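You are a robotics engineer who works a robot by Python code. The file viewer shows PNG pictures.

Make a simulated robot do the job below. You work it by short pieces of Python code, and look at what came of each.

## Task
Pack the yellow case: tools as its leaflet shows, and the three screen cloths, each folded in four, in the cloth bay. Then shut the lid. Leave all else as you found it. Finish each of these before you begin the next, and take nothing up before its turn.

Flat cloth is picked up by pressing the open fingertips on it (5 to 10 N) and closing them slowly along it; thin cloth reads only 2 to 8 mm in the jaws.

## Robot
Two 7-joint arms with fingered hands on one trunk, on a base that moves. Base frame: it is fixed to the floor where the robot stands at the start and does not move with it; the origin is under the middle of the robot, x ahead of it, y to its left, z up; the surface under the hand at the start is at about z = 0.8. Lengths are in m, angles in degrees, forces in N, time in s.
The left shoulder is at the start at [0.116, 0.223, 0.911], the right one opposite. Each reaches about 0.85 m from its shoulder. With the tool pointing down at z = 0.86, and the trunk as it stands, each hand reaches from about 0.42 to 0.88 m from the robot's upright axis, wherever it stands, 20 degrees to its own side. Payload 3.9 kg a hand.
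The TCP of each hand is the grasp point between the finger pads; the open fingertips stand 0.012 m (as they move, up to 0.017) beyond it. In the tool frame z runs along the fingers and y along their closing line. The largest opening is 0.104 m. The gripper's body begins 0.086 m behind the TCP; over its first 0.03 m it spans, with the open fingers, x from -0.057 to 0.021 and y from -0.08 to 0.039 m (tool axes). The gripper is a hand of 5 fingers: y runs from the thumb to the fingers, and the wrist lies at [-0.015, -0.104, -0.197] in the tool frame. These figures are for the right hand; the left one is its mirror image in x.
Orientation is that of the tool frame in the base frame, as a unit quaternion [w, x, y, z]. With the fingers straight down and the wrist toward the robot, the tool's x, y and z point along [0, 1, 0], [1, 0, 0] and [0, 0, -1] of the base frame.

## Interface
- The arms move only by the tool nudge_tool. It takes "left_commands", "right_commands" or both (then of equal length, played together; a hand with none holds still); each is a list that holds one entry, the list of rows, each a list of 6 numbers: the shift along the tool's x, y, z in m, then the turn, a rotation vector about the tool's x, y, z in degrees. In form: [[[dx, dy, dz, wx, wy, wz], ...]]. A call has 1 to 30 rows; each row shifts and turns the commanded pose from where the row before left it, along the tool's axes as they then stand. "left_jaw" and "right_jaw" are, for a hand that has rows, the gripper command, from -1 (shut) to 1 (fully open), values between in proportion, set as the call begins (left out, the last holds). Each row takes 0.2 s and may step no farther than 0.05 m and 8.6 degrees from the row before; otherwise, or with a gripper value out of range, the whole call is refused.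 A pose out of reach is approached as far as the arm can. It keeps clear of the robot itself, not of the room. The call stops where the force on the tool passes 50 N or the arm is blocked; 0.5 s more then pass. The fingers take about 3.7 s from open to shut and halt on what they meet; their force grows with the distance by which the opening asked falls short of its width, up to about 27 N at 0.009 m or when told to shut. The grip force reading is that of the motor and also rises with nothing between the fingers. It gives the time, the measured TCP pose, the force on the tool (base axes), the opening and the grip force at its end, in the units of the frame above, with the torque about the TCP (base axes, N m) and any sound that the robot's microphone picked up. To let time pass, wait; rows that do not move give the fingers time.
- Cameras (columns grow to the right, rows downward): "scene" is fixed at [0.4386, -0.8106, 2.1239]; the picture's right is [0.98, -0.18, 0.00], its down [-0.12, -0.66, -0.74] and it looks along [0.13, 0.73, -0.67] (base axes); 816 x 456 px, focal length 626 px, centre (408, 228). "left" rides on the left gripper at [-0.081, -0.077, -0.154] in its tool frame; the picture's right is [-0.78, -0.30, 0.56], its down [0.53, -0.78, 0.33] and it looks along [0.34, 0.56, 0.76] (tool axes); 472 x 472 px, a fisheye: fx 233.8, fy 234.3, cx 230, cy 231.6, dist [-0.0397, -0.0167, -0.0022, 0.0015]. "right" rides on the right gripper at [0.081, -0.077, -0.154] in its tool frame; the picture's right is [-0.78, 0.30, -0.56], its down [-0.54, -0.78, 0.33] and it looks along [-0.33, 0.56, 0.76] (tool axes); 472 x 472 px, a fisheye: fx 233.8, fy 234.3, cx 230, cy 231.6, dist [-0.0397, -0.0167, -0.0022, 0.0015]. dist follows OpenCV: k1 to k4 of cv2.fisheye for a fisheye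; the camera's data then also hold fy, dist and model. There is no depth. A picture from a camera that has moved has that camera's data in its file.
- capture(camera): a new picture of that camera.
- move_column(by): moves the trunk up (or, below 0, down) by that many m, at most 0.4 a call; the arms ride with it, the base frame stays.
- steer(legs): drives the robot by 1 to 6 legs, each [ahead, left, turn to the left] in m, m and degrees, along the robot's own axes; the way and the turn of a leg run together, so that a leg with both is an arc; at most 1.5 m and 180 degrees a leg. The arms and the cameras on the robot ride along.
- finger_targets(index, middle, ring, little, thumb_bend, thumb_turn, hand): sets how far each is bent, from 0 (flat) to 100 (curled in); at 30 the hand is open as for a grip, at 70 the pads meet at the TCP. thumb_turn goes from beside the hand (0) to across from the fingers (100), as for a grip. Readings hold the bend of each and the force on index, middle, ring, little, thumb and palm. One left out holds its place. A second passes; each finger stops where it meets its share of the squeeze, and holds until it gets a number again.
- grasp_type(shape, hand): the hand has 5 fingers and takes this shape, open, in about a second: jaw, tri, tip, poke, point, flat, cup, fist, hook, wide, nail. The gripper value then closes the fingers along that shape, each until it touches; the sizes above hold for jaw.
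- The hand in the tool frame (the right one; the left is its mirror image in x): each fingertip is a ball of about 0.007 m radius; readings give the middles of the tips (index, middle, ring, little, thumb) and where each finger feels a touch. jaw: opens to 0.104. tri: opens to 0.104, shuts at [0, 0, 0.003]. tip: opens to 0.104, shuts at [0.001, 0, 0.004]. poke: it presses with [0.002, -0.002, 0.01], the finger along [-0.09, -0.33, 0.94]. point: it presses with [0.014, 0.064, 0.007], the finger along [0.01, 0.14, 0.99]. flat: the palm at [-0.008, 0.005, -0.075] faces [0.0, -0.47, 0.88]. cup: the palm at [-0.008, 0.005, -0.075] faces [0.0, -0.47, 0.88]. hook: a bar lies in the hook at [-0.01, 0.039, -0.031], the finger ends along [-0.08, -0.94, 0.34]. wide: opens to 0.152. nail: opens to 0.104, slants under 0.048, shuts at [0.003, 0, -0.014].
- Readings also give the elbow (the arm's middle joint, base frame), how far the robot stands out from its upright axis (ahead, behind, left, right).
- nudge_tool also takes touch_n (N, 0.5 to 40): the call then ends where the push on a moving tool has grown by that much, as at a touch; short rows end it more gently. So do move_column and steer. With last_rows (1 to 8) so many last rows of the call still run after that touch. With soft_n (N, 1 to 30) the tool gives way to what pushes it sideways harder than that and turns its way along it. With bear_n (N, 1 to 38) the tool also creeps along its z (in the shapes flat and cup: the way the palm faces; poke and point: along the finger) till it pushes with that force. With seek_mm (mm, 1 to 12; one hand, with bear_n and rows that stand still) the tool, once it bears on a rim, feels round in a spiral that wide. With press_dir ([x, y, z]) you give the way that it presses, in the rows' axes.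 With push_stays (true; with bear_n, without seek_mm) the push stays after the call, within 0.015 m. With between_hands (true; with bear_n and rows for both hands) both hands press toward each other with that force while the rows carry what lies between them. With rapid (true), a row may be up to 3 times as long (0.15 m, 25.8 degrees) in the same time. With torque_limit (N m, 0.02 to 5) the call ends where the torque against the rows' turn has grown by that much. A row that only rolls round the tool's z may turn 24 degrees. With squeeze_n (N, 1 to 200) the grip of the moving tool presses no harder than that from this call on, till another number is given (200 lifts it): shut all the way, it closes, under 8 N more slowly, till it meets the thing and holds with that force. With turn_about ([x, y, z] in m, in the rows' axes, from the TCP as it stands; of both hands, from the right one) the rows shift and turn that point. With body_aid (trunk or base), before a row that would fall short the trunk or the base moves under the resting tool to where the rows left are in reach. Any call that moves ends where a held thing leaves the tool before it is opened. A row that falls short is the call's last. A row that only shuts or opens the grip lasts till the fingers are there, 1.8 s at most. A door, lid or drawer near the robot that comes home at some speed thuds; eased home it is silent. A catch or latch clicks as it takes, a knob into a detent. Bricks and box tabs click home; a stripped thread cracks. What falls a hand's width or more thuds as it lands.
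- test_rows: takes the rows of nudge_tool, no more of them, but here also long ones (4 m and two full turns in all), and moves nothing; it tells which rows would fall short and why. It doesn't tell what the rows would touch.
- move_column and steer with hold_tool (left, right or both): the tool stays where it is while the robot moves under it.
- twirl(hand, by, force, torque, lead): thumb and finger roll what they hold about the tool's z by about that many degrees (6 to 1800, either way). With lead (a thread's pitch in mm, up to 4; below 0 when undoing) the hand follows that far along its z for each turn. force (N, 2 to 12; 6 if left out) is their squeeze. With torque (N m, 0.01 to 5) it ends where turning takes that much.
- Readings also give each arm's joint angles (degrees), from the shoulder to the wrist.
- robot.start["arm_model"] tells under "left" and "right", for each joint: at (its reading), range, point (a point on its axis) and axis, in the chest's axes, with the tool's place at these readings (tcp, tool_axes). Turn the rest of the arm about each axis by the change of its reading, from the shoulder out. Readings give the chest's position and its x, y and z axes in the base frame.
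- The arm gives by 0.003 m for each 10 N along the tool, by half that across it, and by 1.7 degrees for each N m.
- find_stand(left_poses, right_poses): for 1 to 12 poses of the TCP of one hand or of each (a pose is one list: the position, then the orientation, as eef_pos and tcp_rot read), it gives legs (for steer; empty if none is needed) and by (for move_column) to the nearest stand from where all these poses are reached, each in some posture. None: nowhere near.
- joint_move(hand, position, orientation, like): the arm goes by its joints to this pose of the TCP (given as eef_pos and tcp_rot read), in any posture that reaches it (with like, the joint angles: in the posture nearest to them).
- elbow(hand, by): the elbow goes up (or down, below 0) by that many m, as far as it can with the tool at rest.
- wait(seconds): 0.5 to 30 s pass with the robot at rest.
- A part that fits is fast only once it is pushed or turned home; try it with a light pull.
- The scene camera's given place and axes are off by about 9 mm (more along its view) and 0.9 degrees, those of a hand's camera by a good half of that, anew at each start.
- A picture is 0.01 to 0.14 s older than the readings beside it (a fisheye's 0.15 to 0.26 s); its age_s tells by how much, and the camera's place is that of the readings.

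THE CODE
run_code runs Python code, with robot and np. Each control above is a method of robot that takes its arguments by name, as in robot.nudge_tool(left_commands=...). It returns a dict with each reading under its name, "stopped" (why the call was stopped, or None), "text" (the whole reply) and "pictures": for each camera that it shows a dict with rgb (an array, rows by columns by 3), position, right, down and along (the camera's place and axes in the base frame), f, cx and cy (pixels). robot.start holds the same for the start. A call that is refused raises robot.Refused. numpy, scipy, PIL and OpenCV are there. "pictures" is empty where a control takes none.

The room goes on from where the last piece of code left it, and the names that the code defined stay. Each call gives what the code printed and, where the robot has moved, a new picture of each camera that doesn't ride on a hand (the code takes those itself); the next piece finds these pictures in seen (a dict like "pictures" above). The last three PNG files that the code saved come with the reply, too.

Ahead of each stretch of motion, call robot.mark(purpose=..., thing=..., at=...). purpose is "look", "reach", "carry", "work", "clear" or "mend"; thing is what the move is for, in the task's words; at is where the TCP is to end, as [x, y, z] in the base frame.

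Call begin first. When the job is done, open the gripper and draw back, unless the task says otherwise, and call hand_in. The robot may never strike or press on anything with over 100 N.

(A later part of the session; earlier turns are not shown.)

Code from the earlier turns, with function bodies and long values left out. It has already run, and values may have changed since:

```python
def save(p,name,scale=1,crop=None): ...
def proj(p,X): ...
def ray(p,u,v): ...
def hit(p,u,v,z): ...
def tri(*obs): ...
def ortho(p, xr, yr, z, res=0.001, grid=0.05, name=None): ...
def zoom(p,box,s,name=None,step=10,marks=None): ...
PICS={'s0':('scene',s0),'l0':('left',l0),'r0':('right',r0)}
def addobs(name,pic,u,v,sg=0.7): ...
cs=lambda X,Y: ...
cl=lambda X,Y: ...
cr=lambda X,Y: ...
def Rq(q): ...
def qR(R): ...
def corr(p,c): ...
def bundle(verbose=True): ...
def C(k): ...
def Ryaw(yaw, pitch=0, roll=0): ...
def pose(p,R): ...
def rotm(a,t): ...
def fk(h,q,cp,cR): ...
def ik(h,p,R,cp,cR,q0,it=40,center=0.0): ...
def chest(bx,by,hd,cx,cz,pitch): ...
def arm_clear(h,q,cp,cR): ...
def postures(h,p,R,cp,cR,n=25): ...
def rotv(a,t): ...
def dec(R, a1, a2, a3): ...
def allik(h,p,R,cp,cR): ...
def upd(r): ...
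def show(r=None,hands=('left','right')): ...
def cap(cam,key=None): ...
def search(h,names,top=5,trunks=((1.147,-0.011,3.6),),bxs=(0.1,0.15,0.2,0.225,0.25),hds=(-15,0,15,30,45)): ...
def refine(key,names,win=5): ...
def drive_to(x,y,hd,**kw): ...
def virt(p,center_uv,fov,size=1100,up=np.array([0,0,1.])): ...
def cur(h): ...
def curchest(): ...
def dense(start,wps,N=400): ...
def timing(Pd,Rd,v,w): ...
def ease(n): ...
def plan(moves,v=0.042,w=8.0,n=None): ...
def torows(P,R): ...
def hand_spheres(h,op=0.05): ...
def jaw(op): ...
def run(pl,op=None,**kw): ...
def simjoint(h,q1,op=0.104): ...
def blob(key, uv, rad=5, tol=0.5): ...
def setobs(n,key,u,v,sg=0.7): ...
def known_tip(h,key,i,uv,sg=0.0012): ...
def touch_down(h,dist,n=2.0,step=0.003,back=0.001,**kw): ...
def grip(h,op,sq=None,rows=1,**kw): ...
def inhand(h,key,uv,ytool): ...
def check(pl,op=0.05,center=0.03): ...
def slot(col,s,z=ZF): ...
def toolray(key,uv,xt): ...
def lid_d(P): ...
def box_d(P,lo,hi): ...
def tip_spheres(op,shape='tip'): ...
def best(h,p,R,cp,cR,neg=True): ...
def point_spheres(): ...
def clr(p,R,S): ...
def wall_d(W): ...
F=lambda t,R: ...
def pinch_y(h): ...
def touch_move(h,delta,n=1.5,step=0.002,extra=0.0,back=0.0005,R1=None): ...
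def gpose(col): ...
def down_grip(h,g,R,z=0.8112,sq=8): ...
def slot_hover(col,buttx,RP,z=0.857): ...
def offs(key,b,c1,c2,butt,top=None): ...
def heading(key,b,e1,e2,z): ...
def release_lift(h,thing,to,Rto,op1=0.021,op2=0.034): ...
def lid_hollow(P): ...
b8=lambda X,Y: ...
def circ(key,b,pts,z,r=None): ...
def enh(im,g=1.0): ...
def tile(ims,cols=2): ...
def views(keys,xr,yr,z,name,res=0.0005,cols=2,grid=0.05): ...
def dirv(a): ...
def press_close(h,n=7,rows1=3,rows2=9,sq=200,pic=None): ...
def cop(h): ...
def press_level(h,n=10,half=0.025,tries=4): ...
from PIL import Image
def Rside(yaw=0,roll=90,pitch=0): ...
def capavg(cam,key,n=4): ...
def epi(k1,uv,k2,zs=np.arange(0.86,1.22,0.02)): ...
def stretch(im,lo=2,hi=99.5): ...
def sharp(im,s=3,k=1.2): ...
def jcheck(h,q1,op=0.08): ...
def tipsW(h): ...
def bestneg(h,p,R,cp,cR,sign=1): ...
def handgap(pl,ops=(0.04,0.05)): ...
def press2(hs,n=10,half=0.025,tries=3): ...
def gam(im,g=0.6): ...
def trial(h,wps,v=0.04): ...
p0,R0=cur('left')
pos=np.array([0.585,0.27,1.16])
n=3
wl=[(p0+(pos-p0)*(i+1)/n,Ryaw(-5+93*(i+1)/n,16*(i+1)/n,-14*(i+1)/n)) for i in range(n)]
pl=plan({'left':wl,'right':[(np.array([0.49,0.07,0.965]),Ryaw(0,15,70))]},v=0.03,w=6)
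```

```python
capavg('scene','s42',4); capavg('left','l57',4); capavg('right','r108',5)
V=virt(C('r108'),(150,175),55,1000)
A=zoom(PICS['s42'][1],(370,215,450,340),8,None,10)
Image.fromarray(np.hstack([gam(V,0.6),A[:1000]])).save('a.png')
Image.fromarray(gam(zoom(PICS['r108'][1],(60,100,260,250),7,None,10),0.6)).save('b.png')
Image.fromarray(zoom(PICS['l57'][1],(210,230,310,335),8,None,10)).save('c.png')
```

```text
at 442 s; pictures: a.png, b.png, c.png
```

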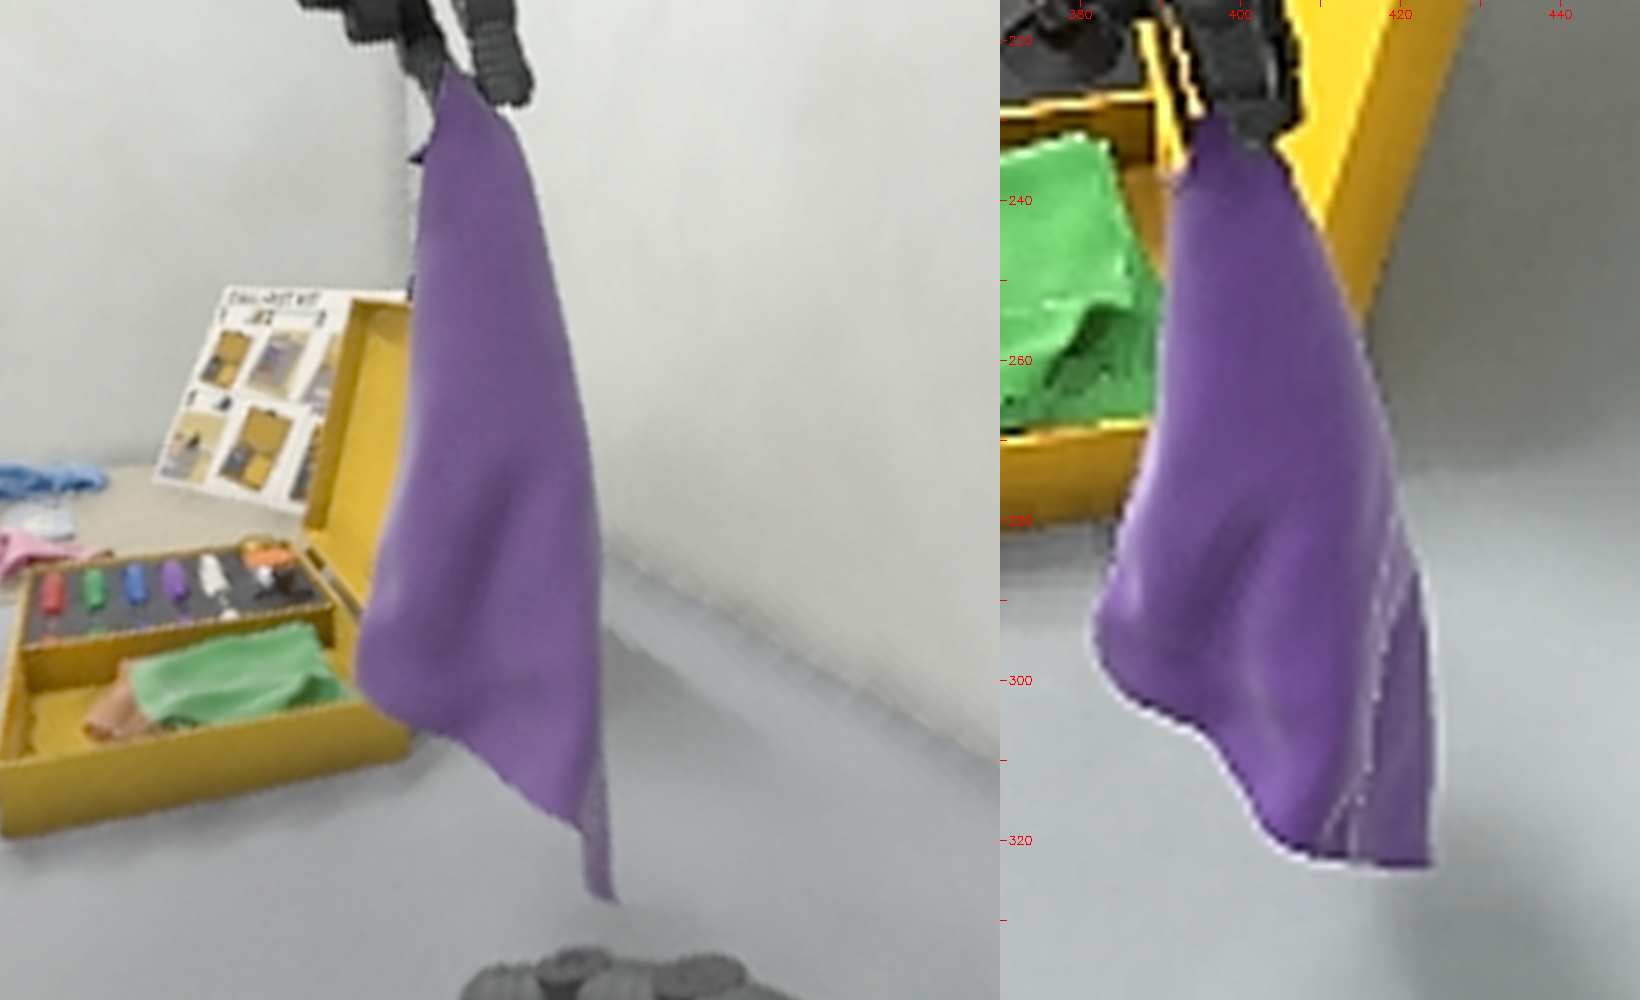

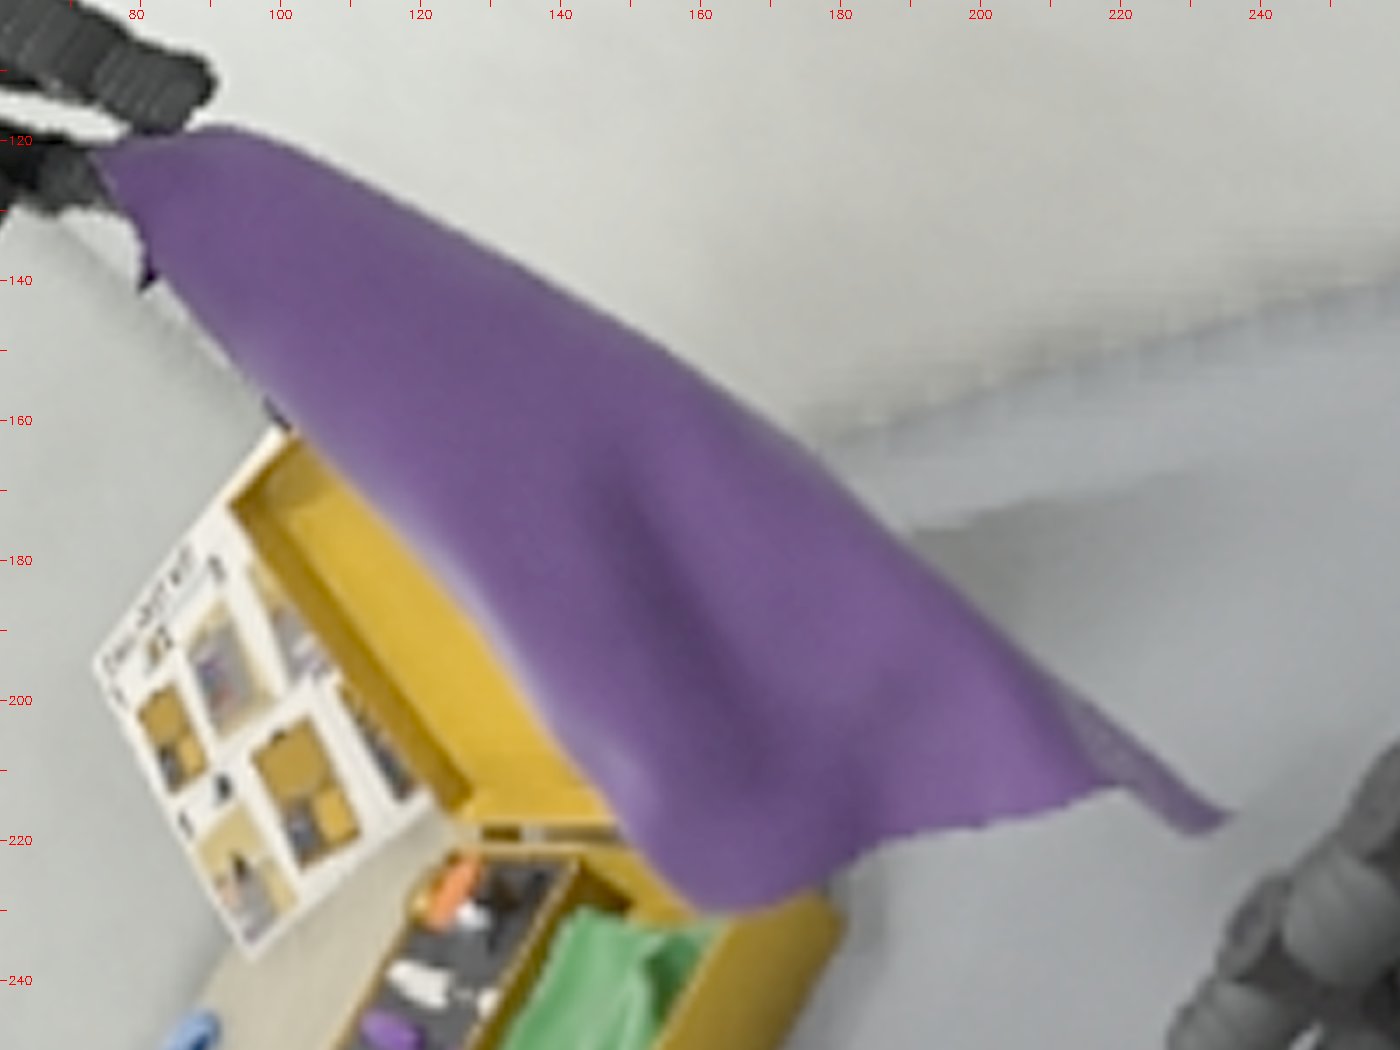

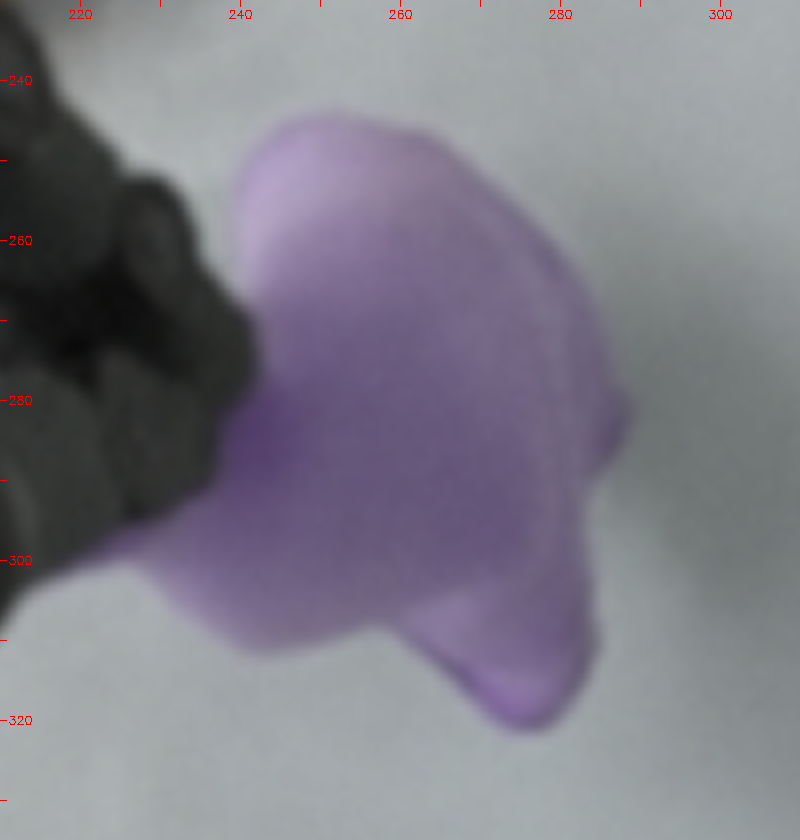

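```python
pin=cur('left')[0]
for nm,o in dict(L2=[('s42',382,296),('r108',158,229)],L1=[('s42',405,321),('r108',214,213),('l57',276,321)],bottom=[('s42',424,323),('r108',235,217),('l57',288,281)]).items():
    X,e=tri(*[(C(k),u,v) for k,u,v in o]); print(nm,X.round(3),np.round(e,4),'d',np.linalg.norm(X-pin).round(3))
print('R',hit(C('l57'),250,244,0.915).round(3))
cp,cR=curchest()
wl=[(np.array([0.595,0.255,1.165]),Ryaw(106,18,-15))]
for wr in ([(np.array([0.485,0.17,0.96]),Ryaw(-35,0,70))],[(np.array([0.48,0.16,0.96]),Ryaw(-30,10,72))],[(np.array([0.47,0.19,0.96]),Ryaw(-20,10,75))]):
    pl=plan({'left':wl,'right':wr},v=0.03,w=6)
    check(pl,0.03); print(handgap(pl).min(),'cam',(wr[0][0]+wr[0][1]@np.array([0.081,-0.077,-0.154])).round(3))
```

```text
L2 [0.528 0.257 0.958] [0.001 0.001] d 0.211
L1 [0.577 0.194 0.927] [0.0014 0.0014 0.0006] d 0.246
bottom [0.632 0.25  0.841] [0.0018 0.0021 0.0007] d 0.324
R [0.605 0.346 0.915]
left rows 10 ok True jmargin 4 arm-lid 0.286 hand-lid 0.196 (row 0) zmin 1.140 wall 0.288 elbz 1.32 q [125.0, 6.0, -102.0, 59.0, 99.0, -111.0, 153.0] elb [0.34 0.42 1.32]
right rows 10 ok False jmargin 2 arm-lid 0.412 hand-lid 0.317 (row 10) zmin 0.912 wall 0.400 elbz 1.00 q [63.0, 37.0, -90.0, 134.0, 162.0, 82.0, -18.0] elb [ 0.3  -0.23  1.  ]
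test: every row is in reach
0.20745142478979717 cam [0.355 0.118 1.089]
left rows 8 ok True jmargin 5 arm-lid 0.286 hand-lid 0.196 (row 0) zmin 1.140 wall 0.288 elbz 1.32 q [126.0, 6.0, -102.0, 59.0, 100.0, -110.0, 153.0] elb [0.34 0.42 1.32]
right rows 8 ok True jmargin 3 arm-lid 0.432 hand-lid 0.327 (row 8) zmin 0.910 wall 0.400 elbz 1.06 q [102.0, 39.0, -132.0, 133.0, 161.0, 62.0, 18.0] elb [ 0.33 -0.24  1.17]
test: every row is in reach
0.2102743063977953 cam [0.372 0.07  1.088]
left rows 6 ok True jmargin 5 arm-lid 0.286 hand-lid 0.196 (row 0) zmin 1.140 wall 0.288 elbz 1.32 q [126.0, 6.0, -103.0, 59.0, 100.0, -110.0, 153.0] elb [0.34 0.41 1.32]
right rows 6 ok True jmargin 13 arm-lid 0.414 hand-lid 0.301 (row 6) zmin 0.909 wall 0.400 elbz 1.06 q [101.0, 38.0, -132.0, 129.0, 151.0, 52.0, 23.0] elb [ 0.34 -0.24  1.16]
test: every row is in reach
0.1953770716931157 cam [0.377 0.077 1.081]
at 442 s; pictures: scene
```

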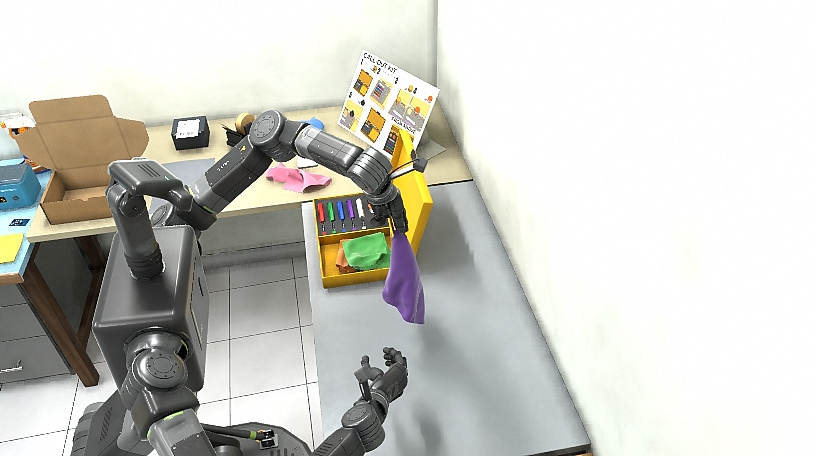

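```python
for p,R in (([0.47,0.20,0.95],Ryaw(-25,0,50)),([0.48,0.20,0.95],Ryaw(-15,0,50)),([0.47,0.21,0.95],Ryaw(-10,0,55)),([0.47,0.21,0.95],Ryaw(-10,-10,55)),([0.48,0.21,0.95],Ryaw(-25,-10,55))):
    pl=plan({'left':wl,'right':[(np.array(p),R)]},v=0.03,w=6)
    check(pl,0.03); print('   gap',handgap(pl).min().round(3),'cam',(np.array(p)+R@np.array([0.081,-0.077,-0.154])).round(3))
```

```text
left rows 9 ok True jmargin 4 arm-lid 0.286 hand-lid 0.196 (row 0) zmin 1.140 wall 0.288 elbz 1.32 q [125.0, 6.0, -102.0, 59.0, 99.0, -111.0, 153.0] elb [0.34 0.42 1.32]
right rows 9 ok True jmargin 11 arm-lid 0.391 hand-lid 0.295 (row 9) zmin 0.913 wall 0.400 elbz 0.97 q [57.0, 29.0, -72.0, 132.0, 9.0, -87.0, 128.0] elb [ 0.31 -0.19  0.97]
test: every row is in reach
   gap 0.172 cam [0.372 0.173 1.111]
left rows 8 ok True jmargin 5 arm-lid 0.286 hand-lid 0.196 (row 0) zmin 1.140 wall 0.288 elbz 1.32 q [126.0, 6.0, -102.0, 59.0, 100.0, -110.0, 153.0] elb [0.34 0.42 1.32]
right rows 8 ok True jmargin 14 arm-lid 0.389 hand-lid 0.287 (row 8) zmin 0.913 wall 0.400 elbz 1.00 q [62.0, 36.0, -74.0, 130.0, 18.0, -71.0, 124.0] elb [ 0.31 -0.23  1.  ]
test: every row is in reach
   gap 0.168 cam [0.389 0.156 1.111]
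left rows 7 ok True jmargin 5 arm-lid 0.286 hand-lid 0.196 (row 0) zmin 1.140 wall 0.288 elbz 1.32 q [126.0, 6.0, -103.0, 59.0, 100.0, -110.0, 153.0] elb [0.34 0.41 1.32]
right rows 7 ok True jmargin 14 arm-lid 0.391 hand-lid 0.281 (row 7) zmin 0.910 wall 0.400 elbz 0.98 q [55.0, 38.0, -69.0, 130.0, 16.0, -62.0, 120.0] elb [ 0.29 -0.23  0.98]
test: every row is in reach
   gap 0.182 cam [0.38  0.145 1.105]
left rows 8 ok True jmargin 5 arm-lid 0.286 hand-lid 0.196 (row 0) zmin 1.140 wall 0.288 elbz 1.32 q [126.0, 6.0, -102.0, 59.0, 100.0, -110.0, 153.0] elb [0.34 0.42 1.32]
right rows 8 ok True jmargin 12 arm-lid 0.391 hand-lid 0.284 (row 8) zmin 0.912 wall 0.400 elbz 0.94 q [46.0, 31.0, -66.0, 132.0, 1.0, -73.0, 119.0] elb [ 0.27 -0.2   0.94]
test: every row is in reach
   gap 0.186 cam [0.357 0.162 1.096]
left rows 10 ok True jmargin 4 arm-lid 0.286 hand-lid 0.196 (row 0) zmin 1.140 wall 0.288 elbz 1.32 q [125.0, 6.0, -102.0, 59.0, 99.0, -111.0, 153.0] elb [0.34 0.42 1.32]
right rows 10 ok True jmargin 11 arm-lid 0.377 hand-lid 0.285 (row 10) zmin 0.912 wall 0.400 elbz 0.91 q [44.0, 21.0, -68.0, 130.0, -12.0, -91.0, 124.0] elb [ 0.28 -0.15  0.91]
test: every row is in reach
   gap 0.179 cam [0.359 0.193 1.096]
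at 442 s; pictures: scene
```

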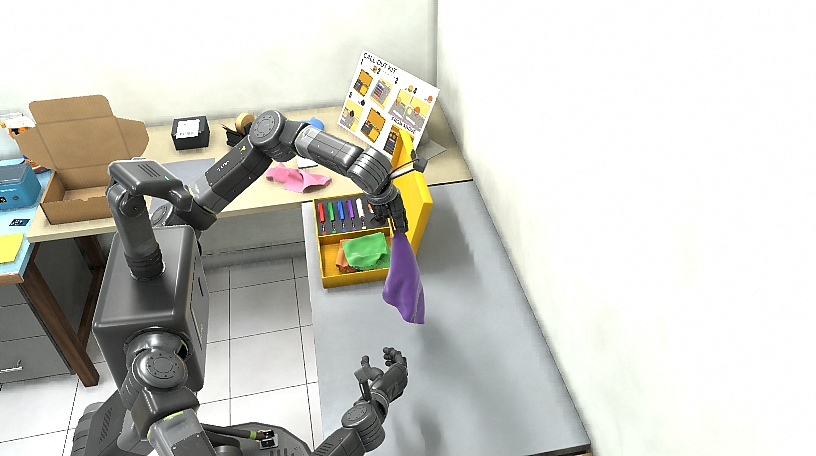

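```python
pl=plan({'left':wl,'right':[(np.array([0.47,0.19,0.955]),Ryaw(-12,3,50))]},v=0.025,w=5)
if check(pl,0.03):
    robot.mark(purpose='reach',thing='purple screen cloth',at=[0.47,0.19,0.955])
    r=run(pl); show(r)
    capavg('scene','s43',2); capavg('left','l58',2); capavg('right','r109',2)
    capavg('scene','s43',3); capavg('left','l58',3); capavg('right','r109',4)
    a=zoom(PICS['s43'][1],(340,200,460,360),6,None,10)
    Image.fromarray(a).save('a.png')
    Image.fromarray(tile([zoom(PICS['l58'][1],(0,0,472,472),2,None,20),gam(zoom(PICS['r109'][1],(0,0,472,472),2,None,20),0.7)],2)).save('b.png')
```

```text
left rows 8 ok True jmargin 5 arm-lid 0.286 hand-lid 0.196 (row 0) zmin 1.140 wall 0.288 elbz 1.32 q [126.0, 6.0, -102.0, 59.0, 100.0, -110.0, 153.0] elb [0.34 0.42 1.32]
right rows 8 ok True jmargin 13 arm-lid 0.404 hand-lid 0.299 (row 8) zmin 0.916 wall 0.400 elbz 1.03 q [67.0, 42.0, -77.0, 131.0, 25.0, -63.0, 123.0] elb [ 0.3  -0.25  1.03]
test: every row is in reach
t 445.3 stopped None base [0.035, 0.1757, 1.2] chest [0.0243, 0.1719, 1.1468]
left [0.5961, 0.255, 1.1646] yaw 101.1 z [ 0.32 -0.23 -0.92] F [-0.4, 0.4, -0.9] open 0.0 gf 26.4 ff [0.0, 0.1, 0.0, 0.0, 0.1, 0.1] 
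   q [127.3, 6.3, -105.4, 60.2, 102.2, -108.7, 153.9] elb [0.333, 0.419, 1.323]
right [0.4698, 0.1905, 0.9547] yaw -9.7 z [ 0.11  0.76 -0.64] F [0.1, -0.2, 0.9] open 0.0356 gf 0.0 ff [0.0, 0.0, 0.0, 0.0, 0.1, 0.1] 
   q [50.3, 36.5, -58.5, 130.6, 25.3, -68.7, 108.2] elb [0.277, -0.226, 0.965]
at 445 s; pictures: scene, a.png, b.png
```

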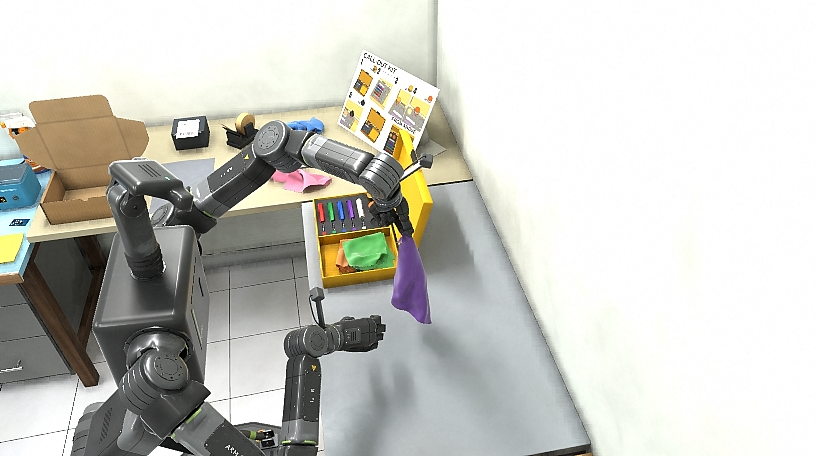

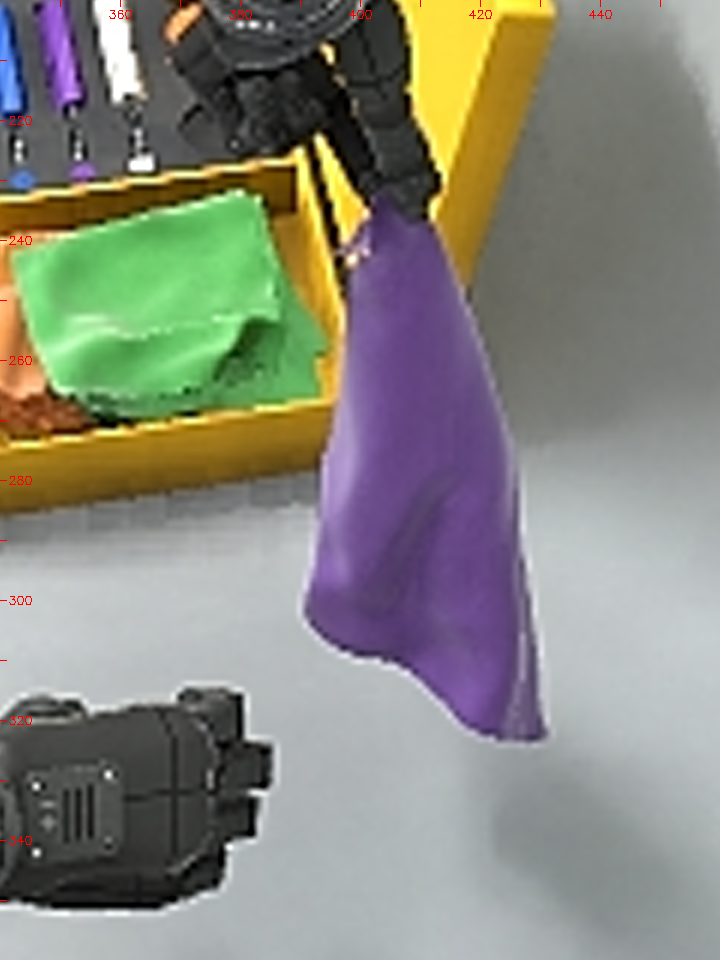

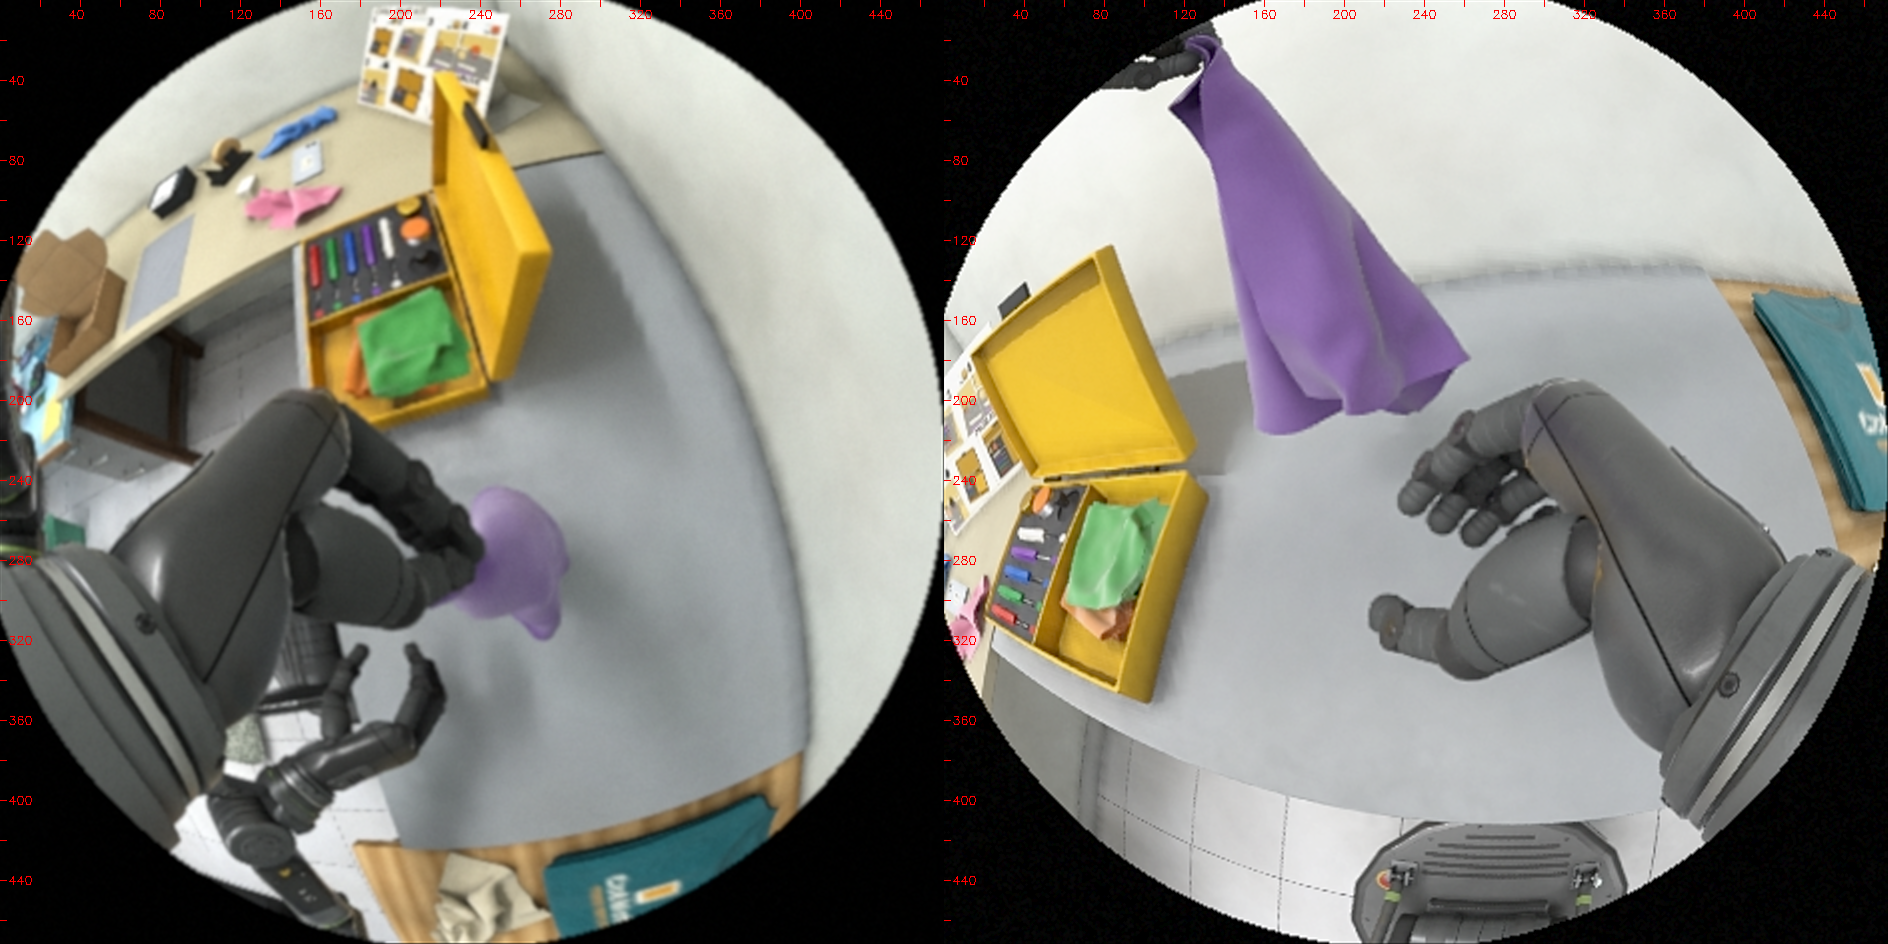

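```python
capavg('right','r109',8); capavg('scene','s43',4); capavg('left','l58',4)
Z=zoom(PICS['r109'][1],(140,110,270,225),11,None,10)
def st2(im,lo,hi): 
    g=im.astype(float).mean(2); return np.repeat(np.clip((g-lo)/(hi-lo)*255,0,255)[...,None],3,2).astype(np.uint8)
Image.fromarray(Z).save('a.png'); Image.fromarray(st2(Z,90,170)).save('b.png')
V=virt(C('r109'),(185,125),62,1200); Image.fromarray(V).save('c.png')
```

```text
at 445 s; pictures: a.png, b.png, c.png
```

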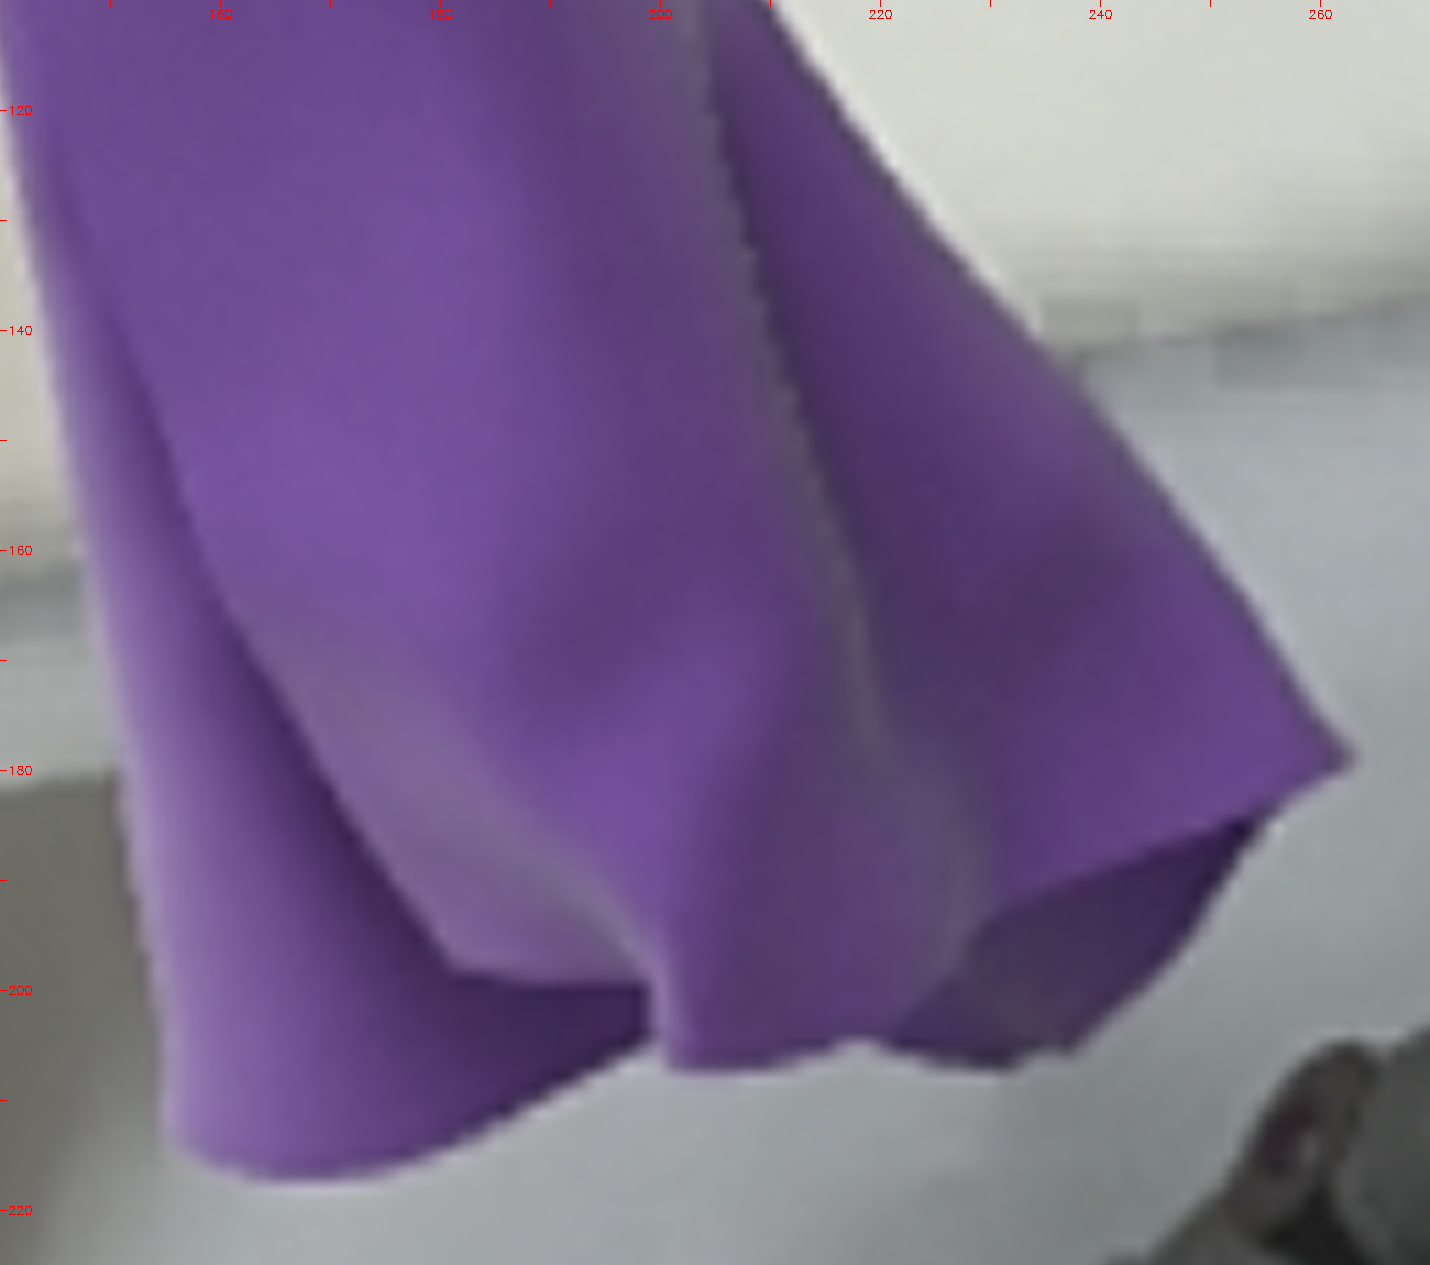

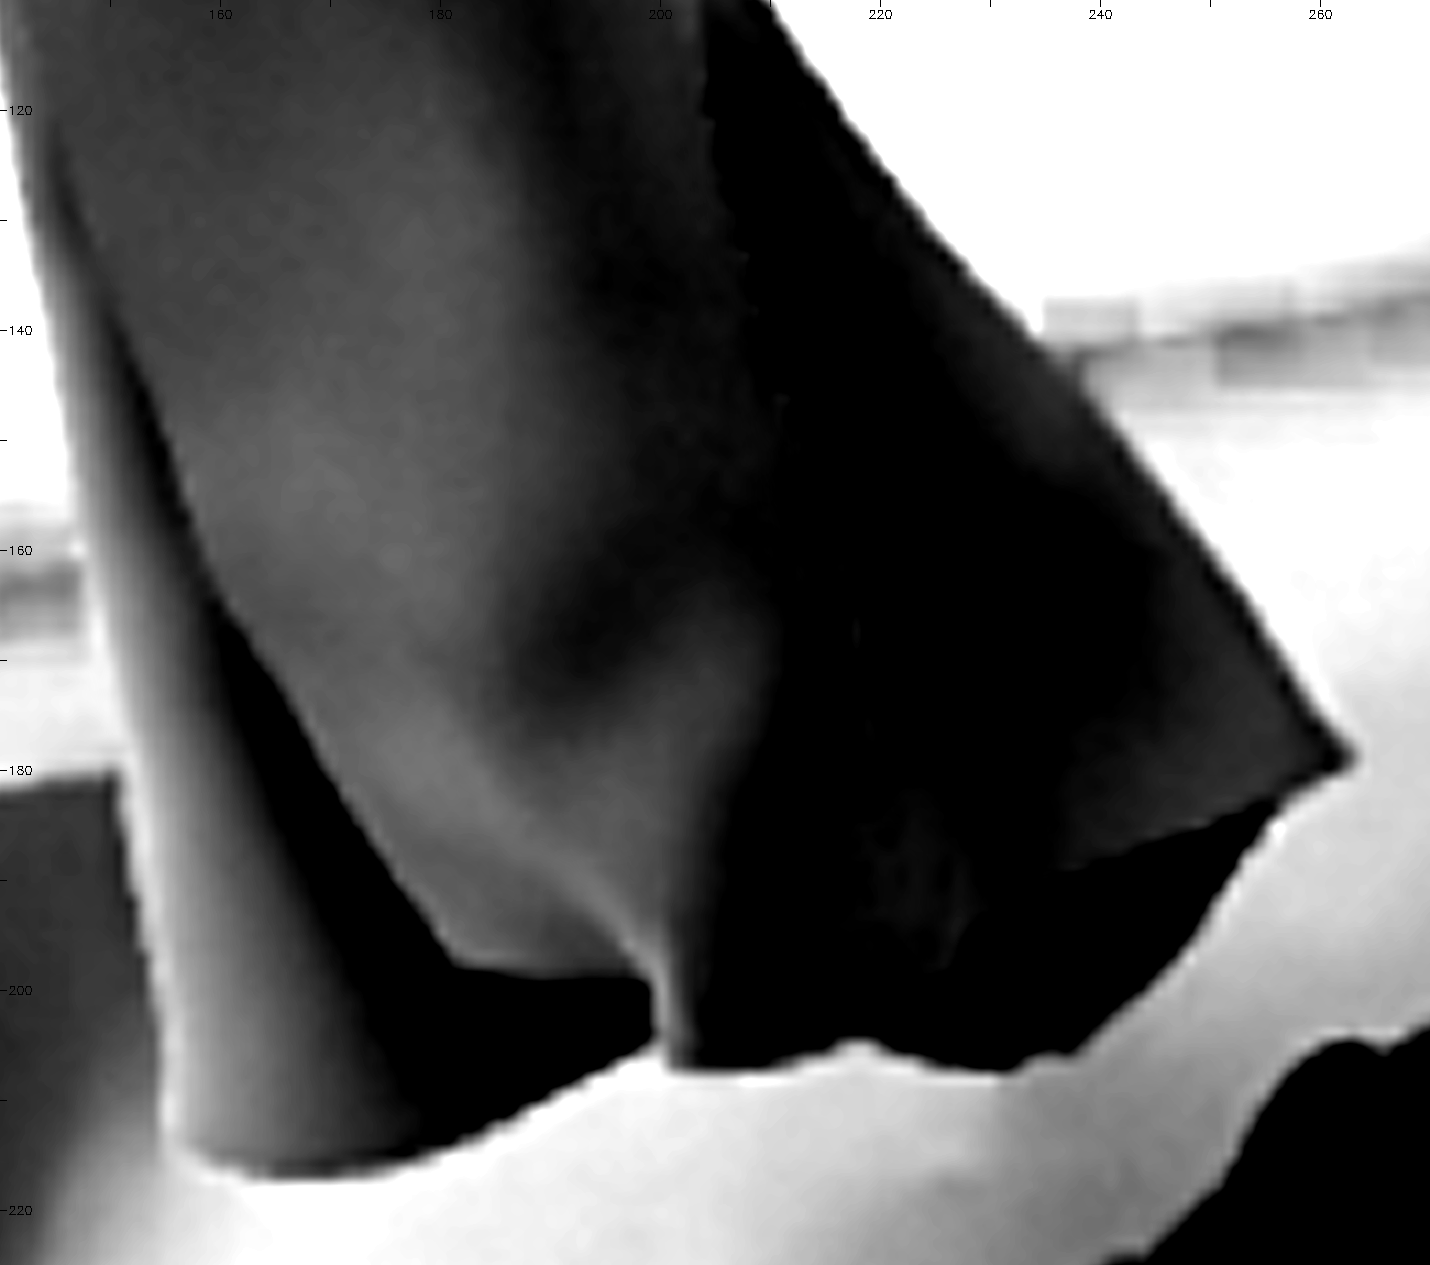

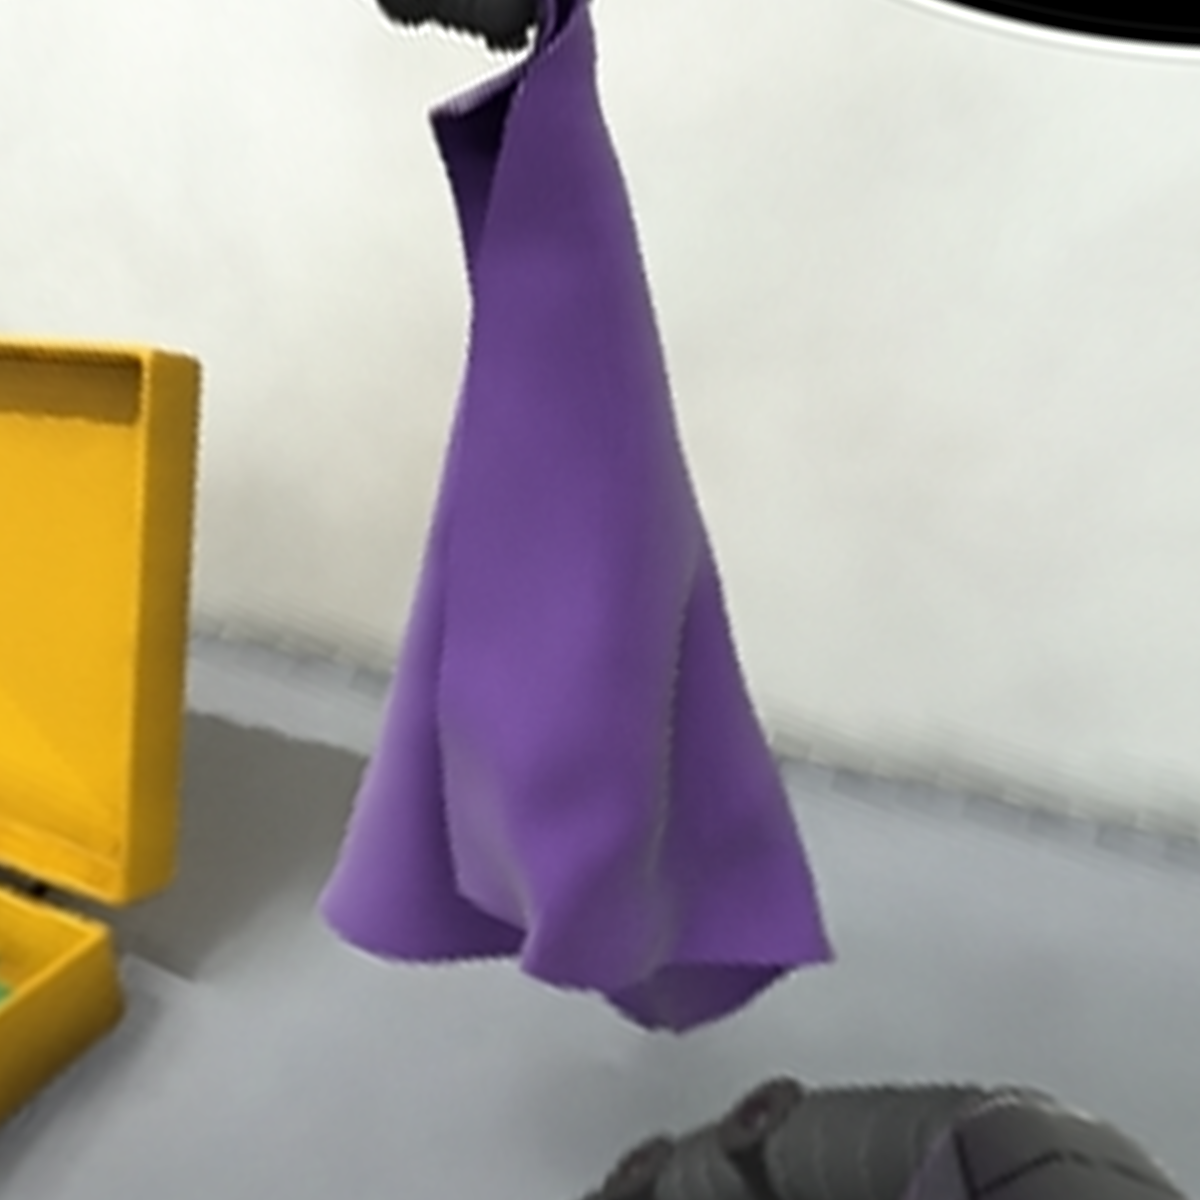

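```python
pin,RL=cur('left'); c=C('r109'); print(c['position'])
for nm,o in dict(L2=[('s43',391,302),('r109',200,207)],L1=[('s43',423,323),('r109',262,179),('l58',272,319)],B=[('s43',431,323),('r109',232,207),('l58',284,279)],mid=[('s43',406,310),('r109',229,194)]).items():
    X,e=tri(*[(C(k),u,v) for k,u,v in o]); print(nm,X.round(3),np.round(e,4),'d',np.linalg.norm(X-pin).round(3))
for nm,(u,v) in dict(P4=(181,198),e1=(199,199),L2=(200,207),s1=(170,181),s2=(160,164),s3=(152,144),R=(156,214),w1=(180,215),w2=(198,205)).items():
    d=ray(c,u,v); print(nm)
    print('   ',[ ((c['position']+t*d).round(3).tolist(),round(np.linalg.norm(c['position']+t*d-pin),3)) for t in (0.21,0.23,0.25,0.27,0.29)])
```

```text
[0.39115736 0.14084935 1.11751696]
L2 [0.548 0.236 0.956] [0.0009 0.0009] d 0.215
L1 [0.615 0.178 0.929] [0.0027 0.0005 0.0026] d 0.248
B [0.651 0.245 0.844] [0.0007 0.0014 0.0017] d 0.326
mid [0.582 0.214 0.941] [0.0009 0.0009] d 0.228
P4
    [([0.528, 0.238, 0.991], np.float64(0.187)), ([0.541, 0.247, 0.979], np.float64(0.193)), ([0.554, 0.256, 0.967], np.float64(0.202)), ([0.568, 0.265, 0.955], np.float64(0.211)), ([0.581, 0.275, 0.943], np.float64(0.223))]
e1
    [([0.531, 0.223, 0.985], np.float64(0.194)), ([0.545, 0.231, 0.972], np.float64(0.201)), ([0.558, 0.239, 0.959], np.float64(0.209)), ([0.571, 0.247, 0.947], np.float64(0.219)), ([0.585, 0.255, 0.934], np.float64(0.231))]
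L2
    [([0.526, 0.223, 0.979], np.float64(0.2)), ([0.539, 0.231, 0.966], np.float64(0.208)), ([0.552, 0.239, 0.953], np.float64(0.217)), ([0.565, 0.247, 0.94], np.float64(0.227)), ([0.578, 0.254, 0.927], np.float64(0.238))]
s1
    [([0.536, 0.245, 1.006], np.float64(0.169)), ([0.55, 0.254, 0.996], np.float64(0.175)), ([0.564, 0.264, 0.985], np.float64(0.182)), ([0.578, 0.274, 0.975], np.float64(0.192)), ([0.591, 0.284, 0.964], np.float64(0.203))]
s2
    [([0.543, 0.25, 1.022], np.float64(0.152)), ([0.557, 0.26, 1.013], np.float64(0.157)), ([0.572, 0.271, 1.004], np.float64(0.163)), ([0.586, 0.281, 0.995], np.float64(0.172)), ([0.601, 0.292, 0.986], np.float64(0.183))]
s3
    [([0.551, 0.253, 1.04], np.float64(0.133)), ([0.566, 0.264, 1.033], np.float64(0.136)), ([0.581, 0.274, 1.025], np.float64(0.142)), ([0.596, 0.285, 1.018], np.float64(0.15)), ([0.612, 0.296, 1.01], np.float64(0.16))]
R
    [([0.512, 0.258, 0.992], np.float64(0.192)), ([0.523, 0.269, 0.98], np.float64(0.199)), ([0.535, 0.281, 0.968], np.float64(0.208)), ([0.546, 0.292, 0.956], np.float64(0.218)), ([0.557, 0.303, 0.944], np.float64(0.229))]
w1
    [([0.517, 0.24, 0.982], np.float64(0.2)), ([0.529, 0.249, 0.969], np.float64(0.207)), ([0.541, 0.259, 0.956], np.float64(0.216)), ([0.553, 0.268, 0.943], np.float64(0.226)), ([0.565, 0.277, 0.93], np.float64(0.238))]
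w2
    [([0.527, 0.225, 0.981], np.float64(0.198)), ([0.54, 0.233, 0.968], np.float64(0.205)), ([0.553, 0.24, 0.955], np.float64(0.214)), ([0.566, 0.248, 0.942], np.float64(0.224)), ([0.579, 0.256, 0.929], np.float64(0.236))]
at 445 s; pictures: none, as the robot has not moved
```

```python
pl=plan({'left':[(np.array([0.58,0.30,1.165]),Ryaw(90,16,-14))],'right':[(np.array([0.52,0.16,0.953]),Ryaw(-4,3,58)),(np.array([0.57,0.155,0.952]),Ryaw(3,3,68))]},v=0.018,w=4)
print(check(pl,0.05),handgap(pl).min())
for p,R in (([0.575,0.24,0.95],Ryaw(3,3,68)),([0.575,0.24,0.95],Ryaw(0,0,60)),([0.575,0.24,0.95],Ryaw(10,0,70))):
    ok,m,q=trial('right',[(np.array([0.57,0.155,0.952]),R),(np.array(p),R)]); print(p,ok,round(m),q.round())
```

```text
left rows 8 ok True jmargin 6 arm-lid 0.274 hand-lid 0.171 (row 8) zmin 1.141 wall 0.287 elbz 1.32 q [127.0, 18.0, -102.0, 73.0, 97.0, -107.0, 140.0] elb [0.32 0.48 1.32]
right rows 8 ok True jmargin 13 arm-lid 0.404 hand-lid 0.294 (row 8) zmin 0.904 wall 0.320 elbz 0.96 q [56.0, 44.0, -62.0, 100.0, 83.0, -24.0, 58.0] elb [ 0.27 -0.26  1.  ]
test: every row is in reach
True 0.17983788872188097
[0.575, 0.24, 0.95] True 48 [ 58.  32. -65.  96.  61. -25.  77.]
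[0.575, 0.24, 0.95] True 43 [ 55.  28. -58. 101.  42. -40.  88.]
[0.575, 0.24, 0.95] True 52 [ 64.  33. -73.  92.  82. -17.  60.]
at 445 s; pictures: scene
```

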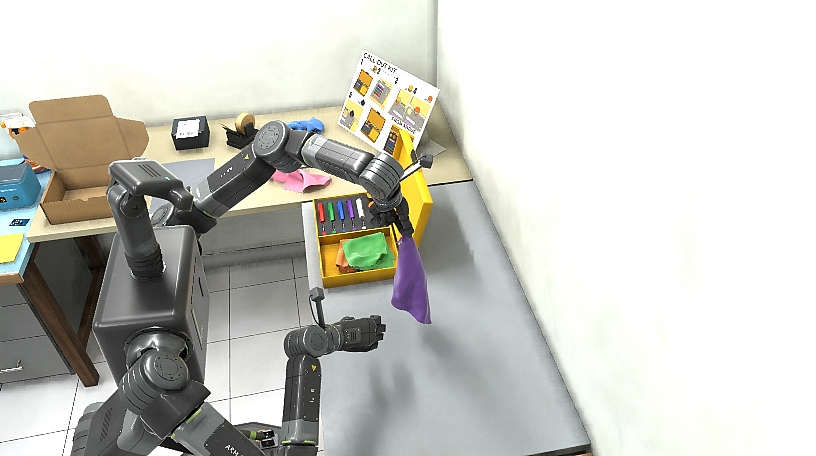

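```python
robot.mark(purpose='reach',thing='purple screen cloth',at=[0.57,0.155,0.952])
r=run(pl,{'right':0.05}); show(r)
capavg('scene','s44',2); capavg('left','l59',2); capavg('right','r110',2)
capavg('scene','s44',3); capavg('left','l59',3); capavg('right','r110',4)
a=zoom(PICS['s44'][1],(350,200,460,360),6,None,10)
Image.fromarray(a).save('a.png')
Image.fromarray(tile([zoom(PICS['l59'][1],(180,200,380,400),4.5,None,10),gam(zoom(PICS['r110'][1],(100,120,300,320),4.5,None,10),0.7)],2)).save('b.png')
```

```text
t 447.2 stopped None base [0.035, 0.1757, 1.2] chest [0.0242, 0.1721, 1.148]
left [0.5793, 0.3001, 1.1648] yaw 85.7 z [ 0.23 -0.28 -0.93] F [-0.2, 0.3, -0.8] open 0.0 gf 26.7 ff [0.1, 0.1, 0.1, 0.1, 0.1, 0.1] 
   q [132.0, 17.3, -109.1, 74.7, 102.6, -101.7, 140.5] elb [0.309, 0.481, 1.339]
right [0.57, 0.1549, 0.9516] yaw 5.9 z [-0.1   0.92 -0.38] F [-0.1, 0.0, 1.2] open 0.0491 gf 0.0 ff [0.1, 0.0, 0.0, 0.1, 0.0, 0.0] 
   q [58.9, 44.8, -66.1, 99.4, 84.4, -21.3, 58.0] elb [0.277, -0.263, 1.014]
at 449 s; pictures: scene, a.png, b.png
```

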